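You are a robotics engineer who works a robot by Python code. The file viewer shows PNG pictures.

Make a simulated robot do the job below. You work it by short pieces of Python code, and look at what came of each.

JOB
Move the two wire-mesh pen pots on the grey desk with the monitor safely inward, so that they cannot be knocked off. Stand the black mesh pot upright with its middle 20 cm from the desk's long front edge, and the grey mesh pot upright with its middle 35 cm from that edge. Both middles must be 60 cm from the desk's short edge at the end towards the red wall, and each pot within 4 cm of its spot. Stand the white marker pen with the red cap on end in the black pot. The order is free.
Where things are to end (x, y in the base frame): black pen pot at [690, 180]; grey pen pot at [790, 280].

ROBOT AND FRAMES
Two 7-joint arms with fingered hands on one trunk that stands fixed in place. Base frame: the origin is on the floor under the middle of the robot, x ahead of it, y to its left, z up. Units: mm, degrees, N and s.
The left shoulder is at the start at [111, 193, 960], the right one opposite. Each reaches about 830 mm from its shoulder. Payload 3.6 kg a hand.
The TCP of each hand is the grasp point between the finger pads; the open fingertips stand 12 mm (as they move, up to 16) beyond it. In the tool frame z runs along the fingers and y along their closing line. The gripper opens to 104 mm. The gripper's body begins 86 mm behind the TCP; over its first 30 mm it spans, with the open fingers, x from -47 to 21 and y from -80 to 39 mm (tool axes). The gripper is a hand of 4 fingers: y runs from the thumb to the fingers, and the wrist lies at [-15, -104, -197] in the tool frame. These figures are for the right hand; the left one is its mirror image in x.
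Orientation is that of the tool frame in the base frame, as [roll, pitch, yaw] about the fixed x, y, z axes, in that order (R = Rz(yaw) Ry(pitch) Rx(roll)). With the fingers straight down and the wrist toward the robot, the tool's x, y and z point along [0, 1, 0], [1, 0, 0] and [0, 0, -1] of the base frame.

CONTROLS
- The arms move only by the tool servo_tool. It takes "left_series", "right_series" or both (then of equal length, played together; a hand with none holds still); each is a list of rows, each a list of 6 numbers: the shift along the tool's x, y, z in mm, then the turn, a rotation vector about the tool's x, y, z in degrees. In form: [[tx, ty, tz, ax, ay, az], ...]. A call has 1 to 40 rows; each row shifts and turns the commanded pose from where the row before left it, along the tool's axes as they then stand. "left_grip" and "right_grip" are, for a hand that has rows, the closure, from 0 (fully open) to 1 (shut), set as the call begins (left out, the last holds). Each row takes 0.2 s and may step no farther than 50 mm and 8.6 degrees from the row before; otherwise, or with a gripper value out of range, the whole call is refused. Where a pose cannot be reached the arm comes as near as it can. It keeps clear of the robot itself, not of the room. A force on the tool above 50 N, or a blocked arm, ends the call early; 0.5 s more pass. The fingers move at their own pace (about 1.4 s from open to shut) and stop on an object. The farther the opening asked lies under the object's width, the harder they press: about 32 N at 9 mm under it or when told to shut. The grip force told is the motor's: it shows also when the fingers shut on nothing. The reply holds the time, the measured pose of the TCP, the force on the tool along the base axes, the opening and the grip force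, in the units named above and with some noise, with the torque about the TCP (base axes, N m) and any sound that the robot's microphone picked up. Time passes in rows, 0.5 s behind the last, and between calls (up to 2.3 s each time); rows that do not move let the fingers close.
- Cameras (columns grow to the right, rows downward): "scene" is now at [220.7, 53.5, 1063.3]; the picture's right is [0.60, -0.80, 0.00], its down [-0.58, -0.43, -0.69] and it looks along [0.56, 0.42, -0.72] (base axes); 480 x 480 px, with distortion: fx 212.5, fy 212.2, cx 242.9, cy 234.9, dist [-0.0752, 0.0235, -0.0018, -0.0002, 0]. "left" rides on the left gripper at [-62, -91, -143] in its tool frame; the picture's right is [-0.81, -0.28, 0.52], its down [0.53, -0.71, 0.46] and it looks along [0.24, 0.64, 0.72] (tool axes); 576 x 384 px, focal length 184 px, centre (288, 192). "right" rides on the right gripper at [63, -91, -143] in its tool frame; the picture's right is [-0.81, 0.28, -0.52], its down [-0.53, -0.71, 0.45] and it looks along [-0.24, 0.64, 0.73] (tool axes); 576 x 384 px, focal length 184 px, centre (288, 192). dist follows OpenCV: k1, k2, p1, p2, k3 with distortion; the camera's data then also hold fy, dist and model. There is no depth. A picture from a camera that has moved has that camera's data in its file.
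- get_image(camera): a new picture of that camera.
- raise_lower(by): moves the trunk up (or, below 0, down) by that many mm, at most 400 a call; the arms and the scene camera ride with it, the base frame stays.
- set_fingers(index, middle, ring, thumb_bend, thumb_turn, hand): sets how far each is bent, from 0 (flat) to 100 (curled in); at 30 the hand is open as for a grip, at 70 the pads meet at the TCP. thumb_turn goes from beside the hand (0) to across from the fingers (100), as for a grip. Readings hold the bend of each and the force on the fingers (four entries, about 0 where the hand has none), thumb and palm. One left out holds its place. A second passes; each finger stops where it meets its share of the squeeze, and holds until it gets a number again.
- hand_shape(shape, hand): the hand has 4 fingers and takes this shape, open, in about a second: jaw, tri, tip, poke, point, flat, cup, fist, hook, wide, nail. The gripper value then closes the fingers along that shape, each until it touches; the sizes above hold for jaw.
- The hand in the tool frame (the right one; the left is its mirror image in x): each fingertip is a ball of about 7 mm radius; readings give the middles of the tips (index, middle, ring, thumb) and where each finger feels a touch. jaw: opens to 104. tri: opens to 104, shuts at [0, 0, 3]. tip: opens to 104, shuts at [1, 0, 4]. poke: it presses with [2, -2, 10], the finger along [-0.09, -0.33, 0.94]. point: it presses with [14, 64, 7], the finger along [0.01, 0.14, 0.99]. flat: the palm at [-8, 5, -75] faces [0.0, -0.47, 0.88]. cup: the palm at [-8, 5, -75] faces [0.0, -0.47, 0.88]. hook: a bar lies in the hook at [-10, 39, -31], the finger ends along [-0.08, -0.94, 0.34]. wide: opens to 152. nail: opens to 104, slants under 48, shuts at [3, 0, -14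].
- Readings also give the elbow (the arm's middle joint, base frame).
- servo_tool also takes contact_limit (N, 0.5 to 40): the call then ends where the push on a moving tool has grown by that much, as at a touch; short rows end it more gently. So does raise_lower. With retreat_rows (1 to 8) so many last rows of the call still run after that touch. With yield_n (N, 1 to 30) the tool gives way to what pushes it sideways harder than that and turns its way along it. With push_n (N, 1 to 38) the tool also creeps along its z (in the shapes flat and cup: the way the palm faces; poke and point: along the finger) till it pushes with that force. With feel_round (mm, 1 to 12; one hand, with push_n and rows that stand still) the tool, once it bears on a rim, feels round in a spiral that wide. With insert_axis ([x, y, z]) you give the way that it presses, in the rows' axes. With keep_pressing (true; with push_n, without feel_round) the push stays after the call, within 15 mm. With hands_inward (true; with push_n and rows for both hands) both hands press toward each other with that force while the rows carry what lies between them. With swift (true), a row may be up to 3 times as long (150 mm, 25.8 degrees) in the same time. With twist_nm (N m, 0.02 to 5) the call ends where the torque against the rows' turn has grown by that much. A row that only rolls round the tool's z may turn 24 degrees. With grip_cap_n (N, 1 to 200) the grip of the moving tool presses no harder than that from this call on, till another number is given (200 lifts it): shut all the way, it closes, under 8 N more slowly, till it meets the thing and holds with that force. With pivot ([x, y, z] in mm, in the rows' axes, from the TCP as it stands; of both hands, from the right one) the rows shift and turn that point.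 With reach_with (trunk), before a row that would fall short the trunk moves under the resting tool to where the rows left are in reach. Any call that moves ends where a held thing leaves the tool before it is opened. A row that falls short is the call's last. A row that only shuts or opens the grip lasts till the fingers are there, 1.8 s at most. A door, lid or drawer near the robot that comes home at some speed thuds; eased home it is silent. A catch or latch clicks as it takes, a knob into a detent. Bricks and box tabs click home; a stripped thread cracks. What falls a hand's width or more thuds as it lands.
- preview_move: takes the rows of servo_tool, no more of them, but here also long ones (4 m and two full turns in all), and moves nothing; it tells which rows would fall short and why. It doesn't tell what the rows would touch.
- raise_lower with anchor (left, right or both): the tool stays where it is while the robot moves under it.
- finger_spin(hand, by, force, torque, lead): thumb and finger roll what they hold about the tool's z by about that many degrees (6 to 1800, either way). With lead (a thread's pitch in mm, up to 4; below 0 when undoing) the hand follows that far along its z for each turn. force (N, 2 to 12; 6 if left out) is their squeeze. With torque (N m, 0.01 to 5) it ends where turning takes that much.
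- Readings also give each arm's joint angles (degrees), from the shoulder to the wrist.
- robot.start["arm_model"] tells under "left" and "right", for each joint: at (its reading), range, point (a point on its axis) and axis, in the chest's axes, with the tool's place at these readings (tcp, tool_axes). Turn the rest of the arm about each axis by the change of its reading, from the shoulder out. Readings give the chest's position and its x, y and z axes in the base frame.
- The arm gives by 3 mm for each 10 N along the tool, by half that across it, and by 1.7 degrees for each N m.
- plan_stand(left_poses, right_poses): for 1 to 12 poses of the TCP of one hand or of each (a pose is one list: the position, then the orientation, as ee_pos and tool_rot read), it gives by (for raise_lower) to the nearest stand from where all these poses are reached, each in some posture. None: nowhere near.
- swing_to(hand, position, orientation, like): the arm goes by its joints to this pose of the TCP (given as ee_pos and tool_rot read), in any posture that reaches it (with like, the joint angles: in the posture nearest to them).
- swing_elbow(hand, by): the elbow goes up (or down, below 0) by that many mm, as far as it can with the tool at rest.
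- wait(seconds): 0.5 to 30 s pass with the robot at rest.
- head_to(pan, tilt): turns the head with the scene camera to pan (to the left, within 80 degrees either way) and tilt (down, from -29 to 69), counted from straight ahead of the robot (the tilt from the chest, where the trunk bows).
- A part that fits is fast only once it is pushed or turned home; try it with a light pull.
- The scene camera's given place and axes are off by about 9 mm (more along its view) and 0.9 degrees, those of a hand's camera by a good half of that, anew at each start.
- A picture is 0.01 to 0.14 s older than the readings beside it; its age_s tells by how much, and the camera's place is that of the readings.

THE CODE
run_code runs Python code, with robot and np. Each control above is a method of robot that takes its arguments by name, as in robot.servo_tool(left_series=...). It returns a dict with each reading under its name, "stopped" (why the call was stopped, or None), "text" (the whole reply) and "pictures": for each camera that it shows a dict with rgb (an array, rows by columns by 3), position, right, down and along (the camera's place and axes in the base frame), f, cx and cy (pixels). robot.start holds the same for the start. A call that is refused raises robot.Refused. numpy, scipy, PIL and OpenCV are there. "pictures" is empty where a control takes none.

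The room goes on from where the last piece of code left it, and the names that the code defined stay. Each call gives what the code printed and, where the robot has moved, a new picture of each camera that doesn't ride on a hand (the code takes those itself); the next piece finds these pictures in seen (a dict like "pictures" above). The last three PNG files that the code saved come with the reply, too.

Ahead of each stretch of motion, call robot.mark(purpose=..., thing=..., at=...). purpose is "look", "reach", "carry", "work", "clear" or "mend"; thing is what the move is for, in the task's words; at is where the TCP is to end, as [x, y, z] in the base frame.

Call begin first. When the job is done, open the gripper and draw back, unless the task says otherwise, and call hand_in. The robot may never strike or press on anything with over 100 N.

Request:
begin()

```text
The code runs in /workdir/runs/start0.
time: 0.0
left_ee_pos: [388.9, 433.5, 1057.5]
left_tool_rot: [-179.9, 0.1, 90.0]
left_ft_force: [-0.2, -0.5, 0.0]
left_moment: [0.03, 0.0, -0.02]
left_width: 103.8
left_grasp_force: 0.0
left_shape: jaw
left_bend: [30.0, 30.0, 30.0, 30.0, 97.0]
left_finger forces: [0.0, 0.0, 0.1, 0.1, 0.1, 0.0]
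left_fingertips: [[-5.4, 58.2, 2.8], [10.8, 58.8, 3.6], [28.1, 59.8, -0.1], [0.1, -58.6, 2.8]]
left_joint angles: [45.8, 96.4, 50.8, 101.2, 99.5, -107.8, 16.9]
left_elbow: [124.3, 499.4, 1017.2]
right_ee_pos: [452.6, 38.7, 1108.7]
right_tool_rot: [179.8, 0.0, 90.0]
right_ft_force: [0.2, -0.2, -0.1]
right_moment: [0.01, 0.0, -0.01]
right_width: 103.6
right_grasp_force: 0.1
right_shape: jaw
right_bend: [30.0, 30.0, 30.0, 30.0, 97.0]
right_finger forces: [0.0, 0.0, 0.0, 0.0, 0.0, 0.0]
right_fingertips: [[6.3, 57.4, 3.3], [-10.6, 58.7, 3.6], [-27.7, 58.8, 0.1], [0.4, -59.3, 2.3]]
right_joint angles: [167.0, 10.6, -64.8, 87.8, -91.2, 115.2, -103.1]
right_elbow: [351.9, -226.6, 1155.9]
trunk travel left (down, up): [-189.0, 347.0]
chest position: [96.8, 0.4, 973.0]
chest axes: [[0.7653, -0.0002, -0.6436], [0.0002, 1.0, 0.0], [0.6436, -0.0001, 0.7653]]
head pan, tilt: [36.8, 46.0]
at 0 s; pictures: scene
```

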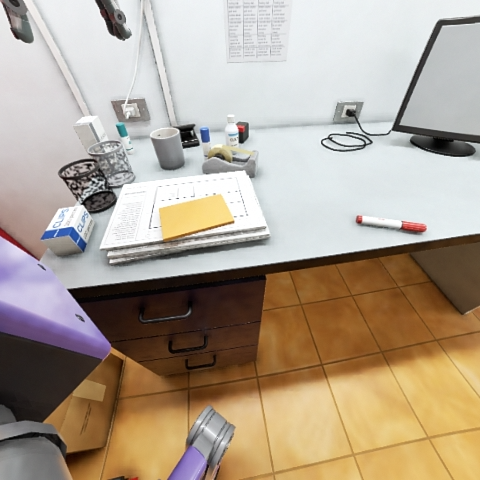

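```python
from PIL import Image
import cv2, json
print(robot.start.keys())
for k,v in robot.start.items():
    if k not in('pictures','text'): print(k, v)
def save(p,name,s=1):
    im=Image.fromarray(p['rgb'])
    if s!=1: im=im.resize((int(im.width*s),int(im.height*s)),Image.LANCZOS)
    im.save(name)
P0={}
for c in ['scene','left','right']:
    r=robot.get_image(camera=c)
    p=r['pictures'][c]; P0[c]=p
    print(c,{k:v for k,v in p.items() if k!='rgb'})
    save(p,f'{c}0.png',2 if c!='scene' else 2.5)
```

```text
dict_keys(['stopped', 'text', 'time', 'left_ee_pos', 'left_tool_rot', 'left_ft_force', 'left_moment', 'left_width', 'left_grasp_force', 'left_shape', 'left_bend', 'left_finger forces', 'left_fingertips', 'left_joint angles', 'left_elbow', 'right_ee_pos', 'right_tool_rot', 'right_ft_force', 'right_moment', 'right_width', 'right_grasp_force', 'right_shape', 'right_bend', 'right_finger forces', 'right_fingertips', 'right_joint angles', 'right_elbow', 'trunk travel left (down, up)', 'chest position', 'chest axes', 'head pan, tilt', 'pictures', 'arm_model'])
stopped None
time 0.0
left_ee_pos [388.9, 433.5, 1057.5]
left_tool_rot [-179.9, 0.1, 90.0]
left_ft_force [-0.2, -0.5, 0.0]
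left_moment [0.03, 0.0, -0.02]
left_width 103.8
left_grasp_force 0.0
left_shape jaw
left_bend [30.0, 30.0, 30.0, 30.0, 97.0]
left_finger forces [0.0, 0.0, 0.1, 0.1, 0.1, 0.0]
left_fingertips [[-5.4, 58.2, 2.8], [10.8, 58.8, 3.6], [28.1, 59.8, -0.1], [0.1, -58.6, 2.8]]
left_joint angles [45.8, 96.4, 50.8, 101.2, 99.5, -107.8, 16.9]
left_elbow [124.3, 499.4, 1017.2]
right_ee_pos [452.6, 38.7, 1108.7]
right_tool_rot [179.8, 0.0, 90.0]
right_ft_force [0.2, -0.2, -0.1]
right_moment [0.01, 0.0, -0.01]
right_width 103.6
right_grasp_force 0.1
right_shape jaw
right_bend [30.0, 30.0, 30.0, 30.0, 97.0]
right_finger forces [0.0, 0.0, 0.0, 0.0, 0.0, 0.0]
right_fingertips [[6.3, 57.4, 3.3], [-10.6, 58.7, 3.6], [-27.7, 58.8, 0.1], [0.4, -59.3, 2.3]]
right_joint angles [167.0, 10.6, -64.8, 87.8, -91.2, 115.2, -103.1]
right_elbow [351.9, -226.6, 1155.9]
trunk travel left (down, up) [-189.0, 347.0]
chest position [96.8, 0.4, 973.0]
chest axes [[0.7653, -0.0002, -0.6436], [0.0002, 1.0, 0.0], [0.6436, -0.0001, 0.7653]]
head pan, tilt [36.8, 46.0]
arm_model {'left': {'at': [45.75, 96.36, 50.82, 101.16, 99.48, -107.77, 16.89], 'range': [[-66.0, 170.0], [-23.0, 147.0], [-147.0, 147.0], [2.0, 144.0], [-164.0, 164.0], [-115.0, 115.0], [-172.0, 172.0]], 'point': [[20.0, 124.6, 0.0], [20.0, 192.6, 0.0], [12.6, 285.6, 7.2], [-8.0, 500.2, 53.0], [-19.5, 502.6, 148.9], [-37.8, 448.5, 336.2], [15.8, 448.5, 323.9]], 'axis': [[0.0, -1.0, 0.0], [0.6978, 0.0, 0.7163], [0.0794, -0.9938, -0.0773], [0.9906, 0.07, 0.1171], [0.0935, 0.2766, -0.9564], [-0.0652, -0.9569, -0.2831], [-0.9746, 0.0001, 0.2239]], 'slides': [False, False, False, False, False, False, False], 'tcp': [169.1, 433.4, 252.5], 'tool_axes': [[0.0002, 1.0, 0.0001], [0.7653, -0.0002, 0.6436], [0.6436, -0.0001, -0.7653]]}, 'right': {'at': [166.99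, 10.57, -64.8, 87.8, -91.18, 115.16, -103.06], 'range': [[-66.0, 170.0], [-23.0, 147.0], [-147.0, 147.0], [2.0, 144.0], [-164.0, 164.0], [-115.0, 115.0], [-172.0, 172.0]], 'point': [[20.0, -124.6, 0.0], [20.0, -192.6, 0.0], [40.7, -209.8, 89.6], [78.1, -223.9, 306.3], [51.0, -149.0, 361.1], [-21.2, 23.7, 418.7], [32.4, 23.7, 406.4]], 'axis': [[0.0, -1.0, 0.0], [0.9743, 0.0, -0.2252], [0.2214, -0.1835, 0.9578], [-0.8992, -0.4186, 0.1277], [-0.3687, 0.8818, 0.2942], [-0.2172, 0.2261, -0.9496], [0.9748, -0.0002, -0.223]], 'slides': [False, False, False, False, False, False, False], 'tcp': [185.7, 38.6, 335.1], 'tool_axes': [[0.0002, 1.0, 0.0001], [0.7648, -0.0002, 0.6443], [0.6443, -0.0001, -0.7648]]}}
scene {'position': array([ 220.7,   53.5, 1063.3]), 'right': array([ 0.5992, -0.8006,  0.    ]), 'down': array([-0.5757, -0.4309, -0.6949]), 'along': array([ 0.5563,  0.4164, -0.7192]), 'f': 212.5, 'cx': 242.9, 'cy': 234.9, 'fy': 212.2, 'dist': array([-0.0752,  0.0235, -0.0018, -0.0002,  0.    ]), 'model': 'radial', 'age_s': 0.019}
left {'position': array([ 298. ,  372.1, 1199.6]), 'right': array([-0.2754, -0.8103, -0.5174]), 'down': array([-0.7135,  0.5329, -0.4549]), 'along': array([ 0.6442,  0.2439, -0.7249]), 'f': 183.7, 'cx': 288.0, 'cy': 192.0, 'age_s': 0.026}
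right {'position': array([ 363.3,  100.6, 1251.9]), 'right': array([ 0.2748, -0.8102,  0.5177]), 'down': array([-0.7129, -0.533 , -0.4557]), 'along': array([ 0.6452, -0.2438, -0.7241]), 'f': 183.7, 'cx': 288.0, 'cy': 192.0, 'age_s': 0.029}
at 0 s; pictures: scene0.png, left0.png, right0.png
```

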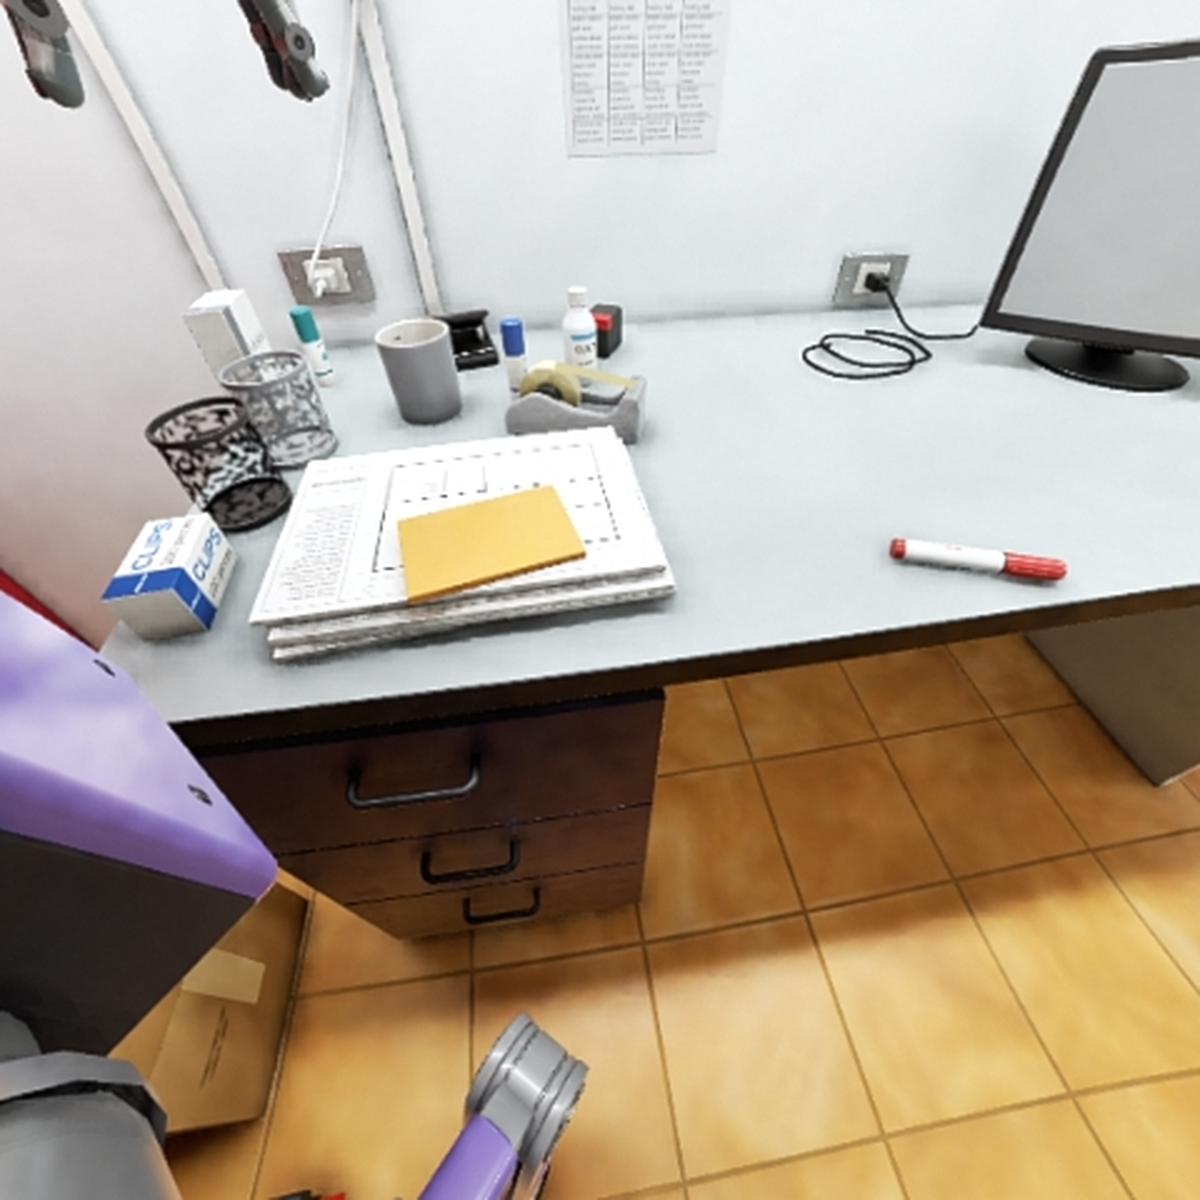

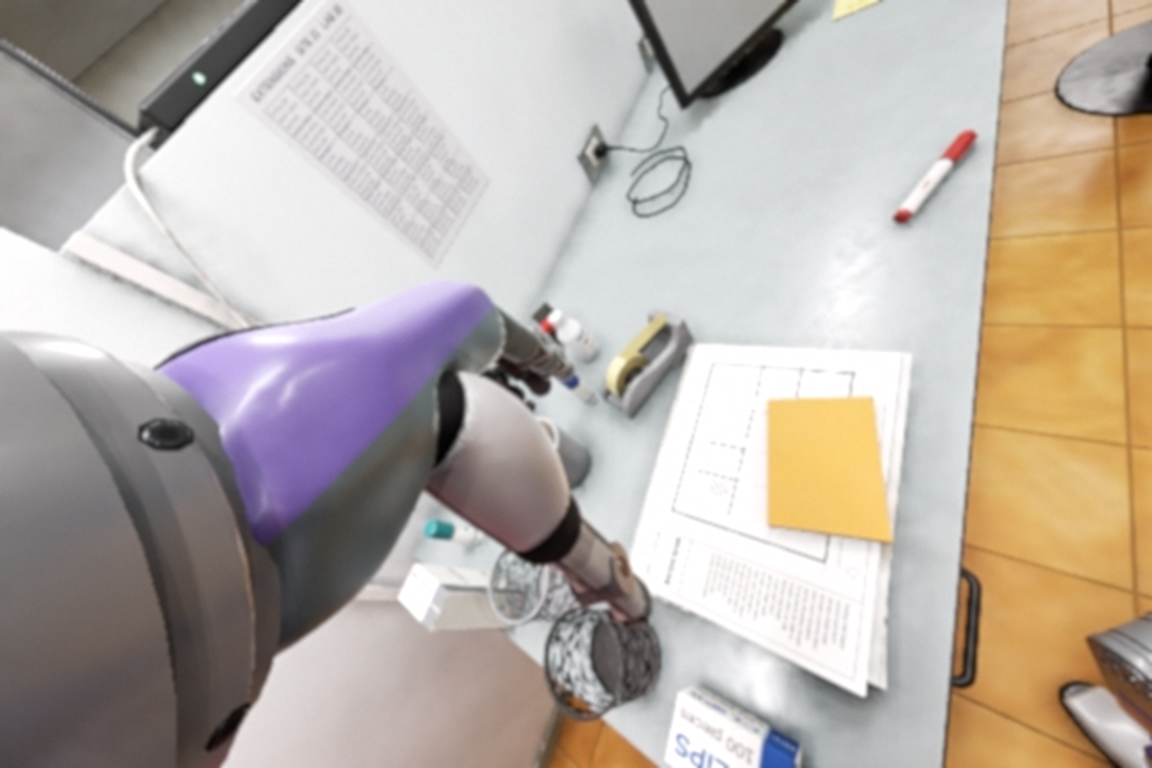

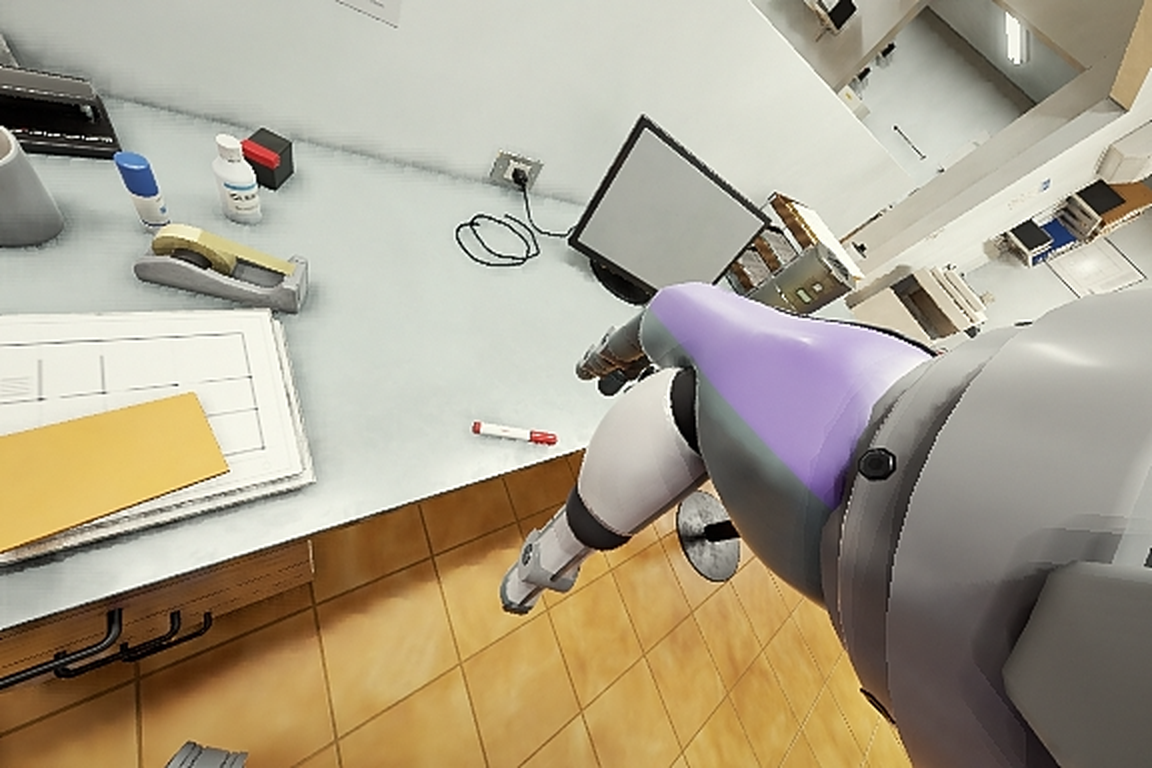

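```python
from PIL import ImageDraw
from scipy.spatial.transform import Rotation as Rot
def ray(p,u,v):
    if 'dist' in p and p.get('dist') is not None:
        K=np.array([[p['f'],0,p['cx']],[0,p.get('fy',p['f']),p['cy']],[0,0,1.]])
        x,y=cv2.undistortPointsIter(np.array([[[u,v]]],float),K,np.array(p['dist'],float),None,None,(3,50,1e-9))[0,0]
    else:
        x,y=(u-p['cx'])/p['f'],(v-p['cy'])/p['f']
    d=np.array(p['along'])+x*np.array(p['right'])+y*np.array(p['down'])
    return np.array(p['position'],float),d/np.linalg.norm(d)
def onz(p,u,v,z):
    o,d=ray(p,u,v); return o+d*(z-o[2])/d[2]
def proj(p,X):
    X=np.atleast_2d(np.array(X,float))-np.array(p['position'])
    c=np.stack([X@np.array(p['right']),X@np.array(p['down']),X@np.array(p['along'])],1)
    x,y=c[:,0]/c[:,2],c[:,1]/c[:,2]
    if 'dist' in p and p.get('dist') is not None:
        k1,k2,p1,p2,k3=p['dist']; r2=x*x+y*y; s=1+k1*r2+k2*r2*r2+k3*r2**3
        x,y=x*s+2*p1*x*y+p2*(r2+2*x*x), y*s+p1*(r2+2*y*y)+2*p2*x*y
    return np.stack([x*p['f']+p['cx'],y*p.get('fy',p['f'])+p['cy']],1)
def tri(obs):
    A=np.zeros((3,3));b=np.zeros(3);rs=[]
    for p,u,v in obs:
        o,d=ray(p,u,v);M=np.eye(3)-np.outer(d,d);A+=M;b+=M@o;rs.append((o,M))
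    X=np.linalg.solve(A,b)
    return X,[round(float(np.linalg.norm(M@(X-o))),1) for o,M in rs]
def crop(p,box,name,s=8,pts=None,grid=10):
    x0,y0,x1,y1=box
    im=Image.fromarray(p['rgb']).crop(box).resize(((x1-x0)*s,(y1-y0)*s),Image.BICUBIC)
    d=ImageDraw.Draw(im)
    if grid:
        for x in range((x0//grid+1)*grid,x1,grid):
            X=(x-x0+.5)*s; d.line([X,0,X,8],fill=(255,0,255)); d.text((X+2,8),str(x),fill=(255,0,255))
            for y in range((y0//grid+1)*grid,y1,grid):
                Y=(y-y0+.5)*s; d.ellipse([X-1,Y-1,X+1,Y+1],fill=(255,0,255))
        for y in range((y0//grid+1)*grid,y1,grid):
            Y=(y-y0+.5)*s; d.line([0,Y,8,Y],fill=(255,0,255)); d.text((10,Y-5),str(y),fill=(255,0,255))
    if pts is not None:
        for u,v in pts:
            X,Y=(u-x0+.5)*s,(v-y0+.5)*s; d.ellipse([X-1.5,Y-1.5,X+1.5,Y+1.5],fill=(0,255,0))
    im.save(name)
crop(P0['scene'],(30,105,170,265),'a.png',7)
crop(P0['left'],(190,250,410,384),'b.png',6)
crop(P0['scene'],(340,195,440,255),'c.png',10)
```

```text
at 0 s; pictures: a.png, b.png, c.png
```

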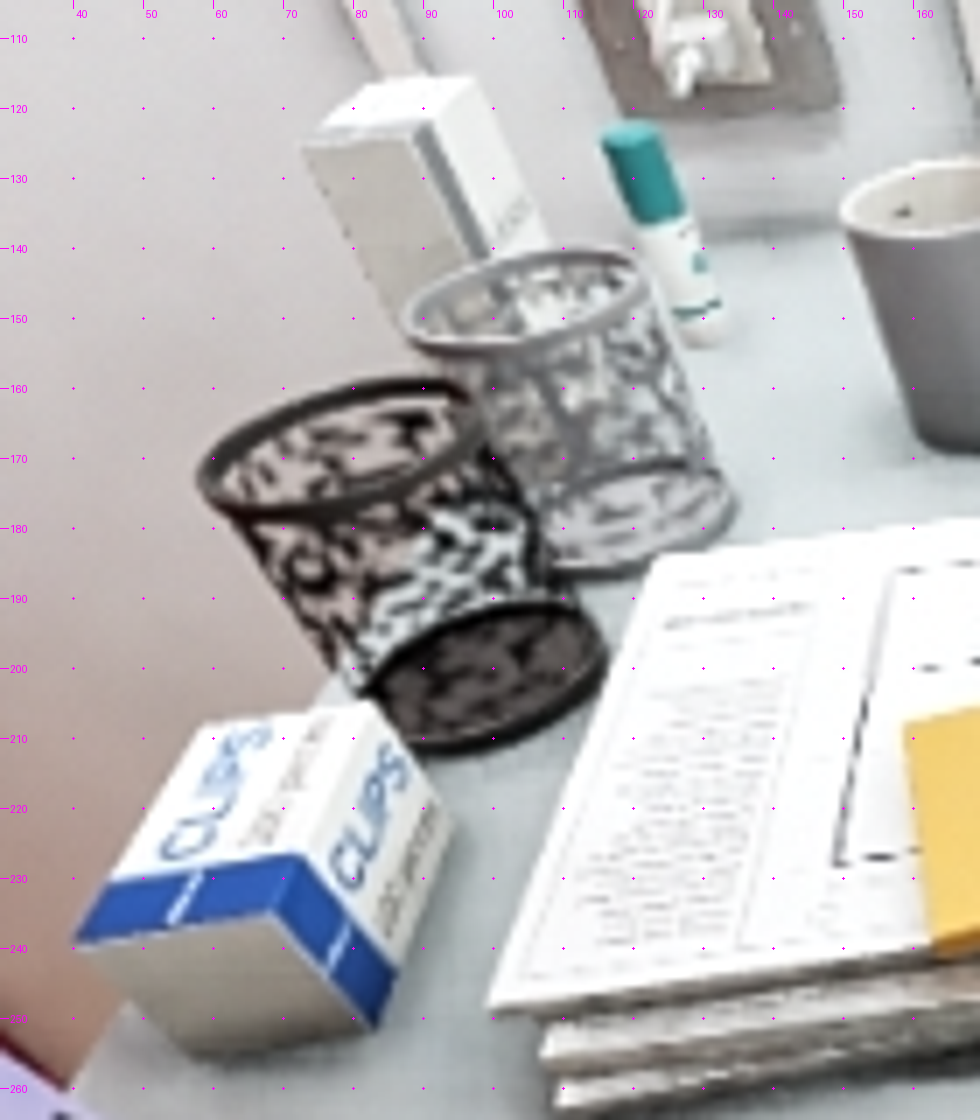

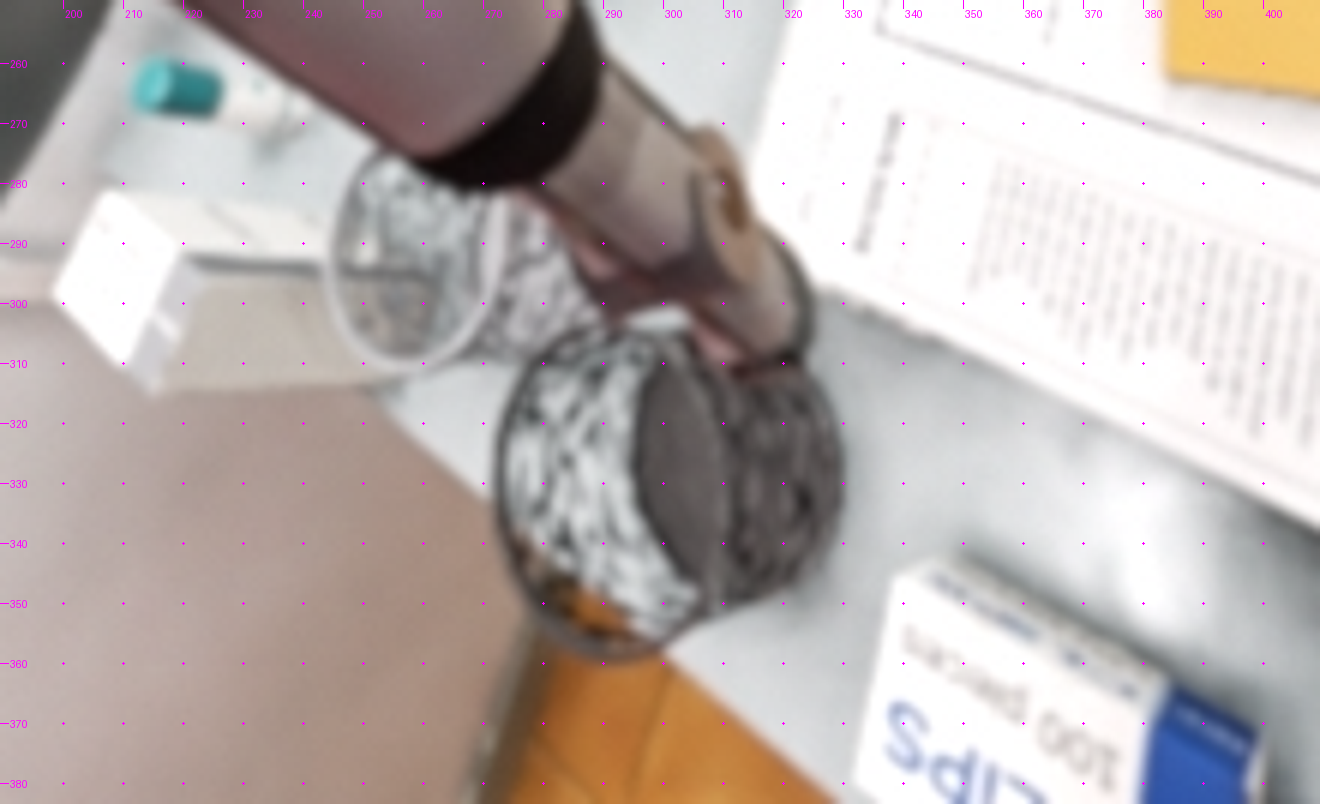

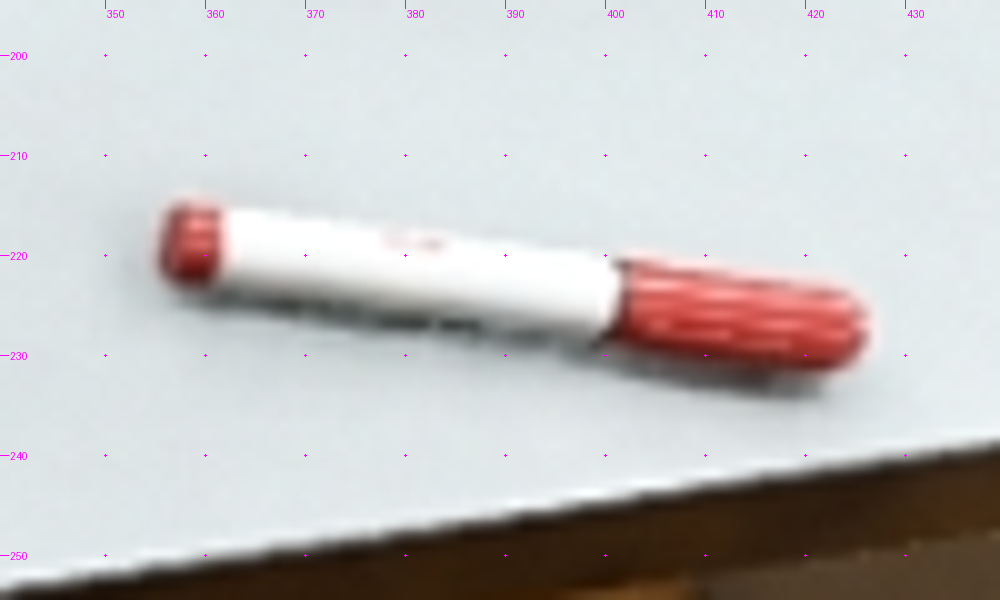

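```python
crop(P0['left'],(430,50,510,125),'a.png',10)
crop(P0['right'],(220,190,300,240),'b.png',12)
crop(P0['scene'],(90,150,290,280),'c.png',6)
```

```text
at 0 s; pictures: a.png, b.png, c.png
```

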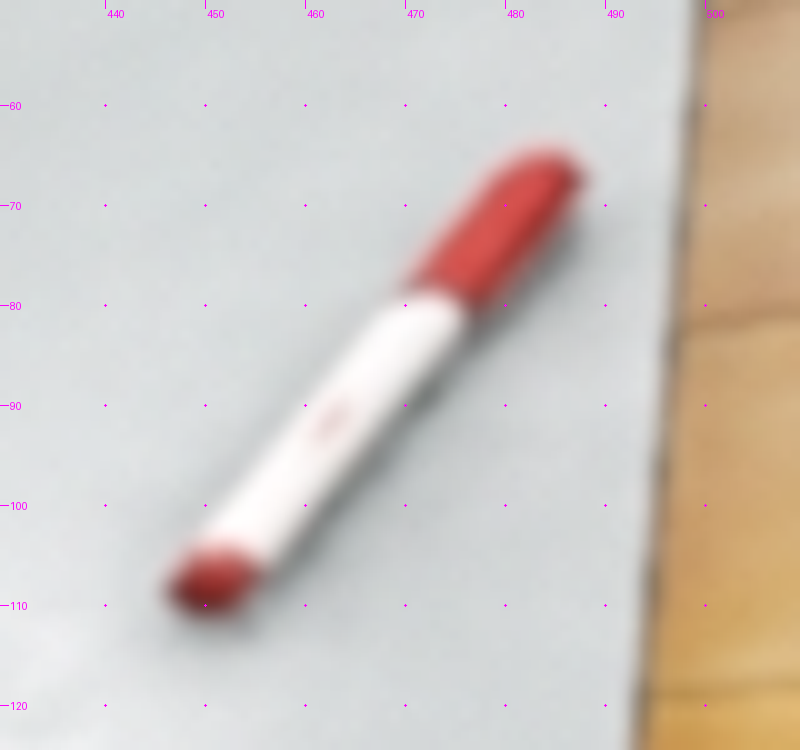

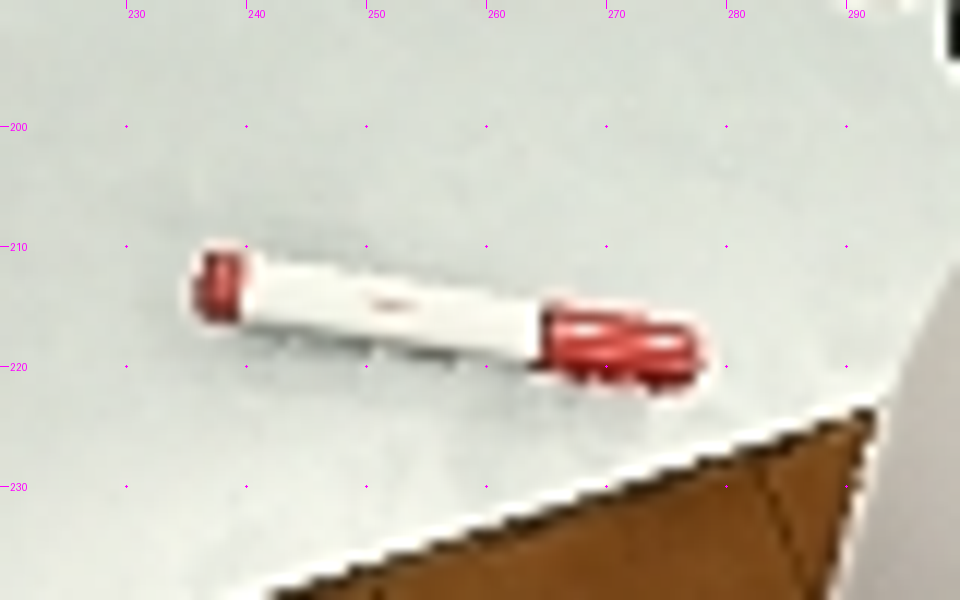

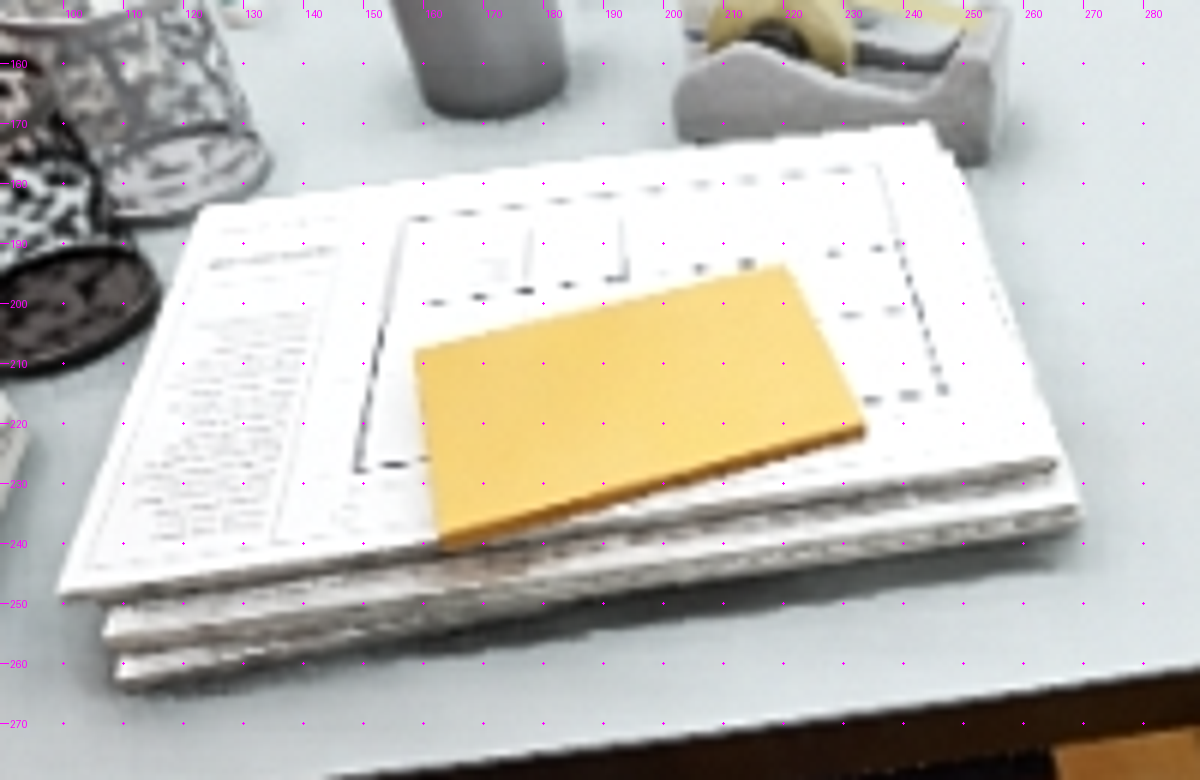

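```python
S,L,R_=P0['scene'],P0['left'],P0['right']
np.set_printoptions(precision=1,suppress=True)
print('plug',tri([(S,358.5,219),(L,450.7,107.5),(R_,237.7,213.4)]))
print('capstart',tri([(S,401.5,224.5),(L,473.7,78.7),(R_,264.7,217.5)]))
print('capend',tri([(S,425.5,227.5),(L,485.5,66),(R_,277.6,219.3)]))
print('pad',tri([(S,220.3,193.3),(L,383.6,199.5),(R_,97.3,196)]))
print('pad',tri([(S,233.5,220.3),(L,436,198.3),(R_,114,234.5)]))
print('pad',tri([(S,158.5,207.8),(L,383.6,262.3)]))
print('pad',tri([(S,162.7,239.3),(L,446,270)]))
print('black rim',tri([(S,78.5,168.7),(L,291.5,331.5)]))
print('black bot',tri([(S,99,201.5),(L,312.5,327)]))
print('grey rim',tri([(S,104.3,147.5),(L,258.5,292)]))
```

```text
plug (array([616.1,  57.1, 777.2]), [3.5, 2.7, 1.1])
capstart (array([645.1, -18.4, 784. ]), [2.9, 1.6, 1.5])
capend (array([661.2, -58.3, 784.6]), [4.8, 4.2, 1.1])
pad (array([483.9, 309.3, 806.1]), [3.0, 3.1, 3.0])
pad (array([436.7, 237.4, 805.1]), [2.2, 3.2, 1.6])
pad (array([377.8, 380. , 804.5]), [2.9, 2.9])
pad (array([330.2, 305.6, 804. ]), [2.0, 2.0])
black rim (array([331.5, 577.4, 848.4]), [2.0, 2.0])
black bot (array([333.1, 576.9, 760.1]), [2.8, 2.8])
grey rim (array([419.1, 633.7, 848.5]), [2.7, 2.7])
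at 0 s; pictures: none, as the robot has not moved
```

```python
crop(S,(140,100,270,185),'a.png',9)
crop(R_,(0,25,165,170),'b.png',7)
crop(L,(250,140,470,290),'c.png',6)
```

```text
at 0 s; pictures: a.png, b.png, c.png
```

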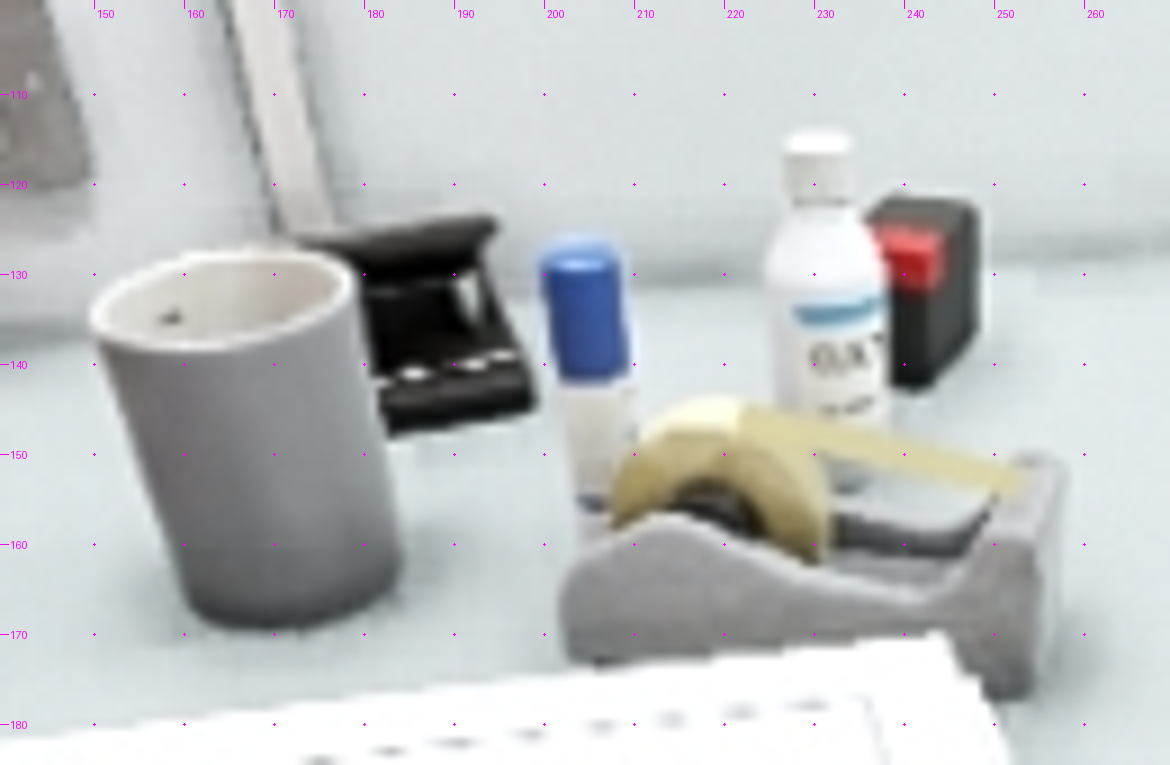

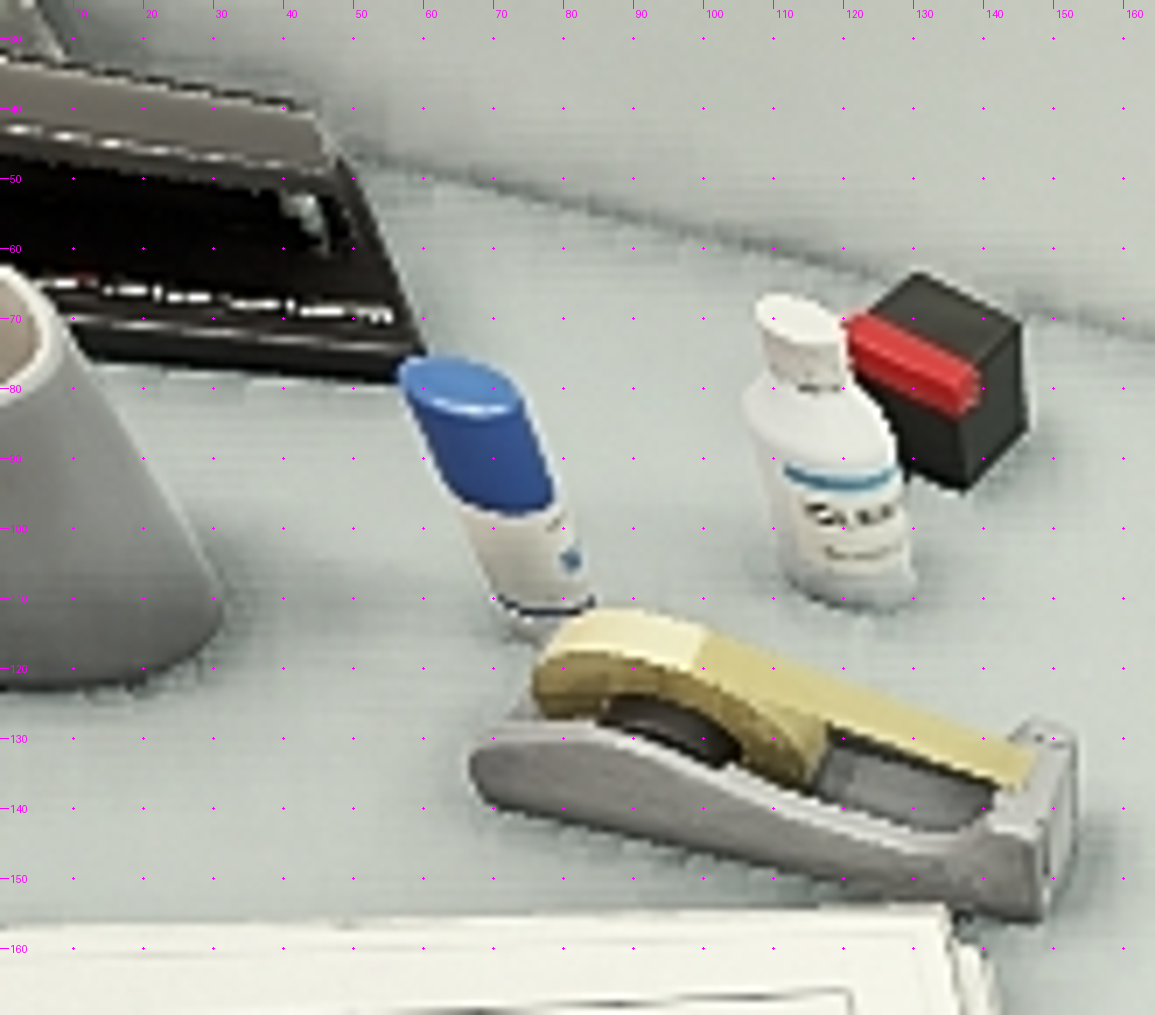

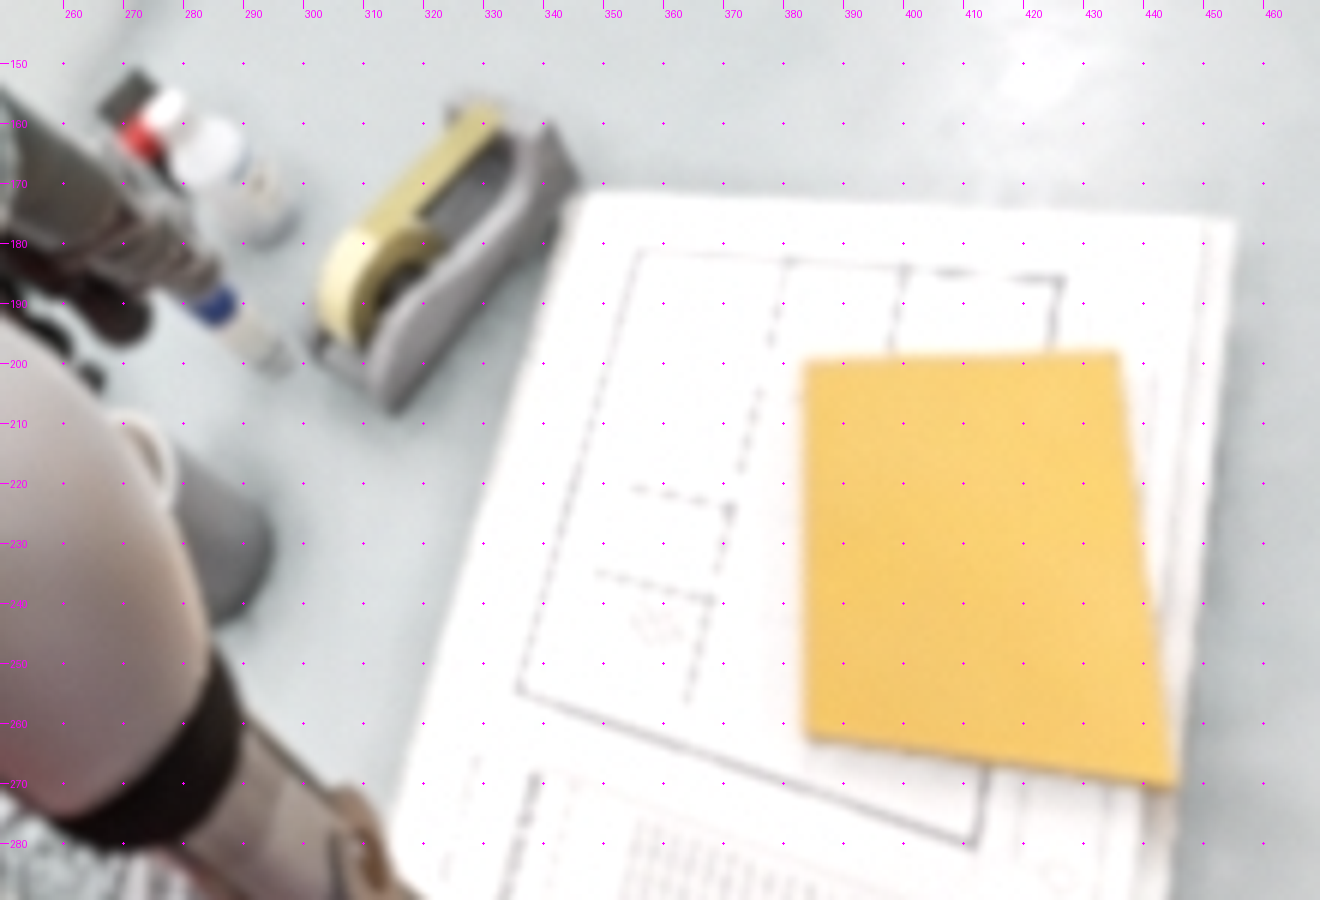

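```python
crop(S,(310,0,480,170),'a.png',6)
crop(R_,(215,45,395,165),'b.png',7)
crop(L,(270,0,450,120),'c.png',7)
```

```text
at 0 s; pictures: a.png, b.png, c.png
```

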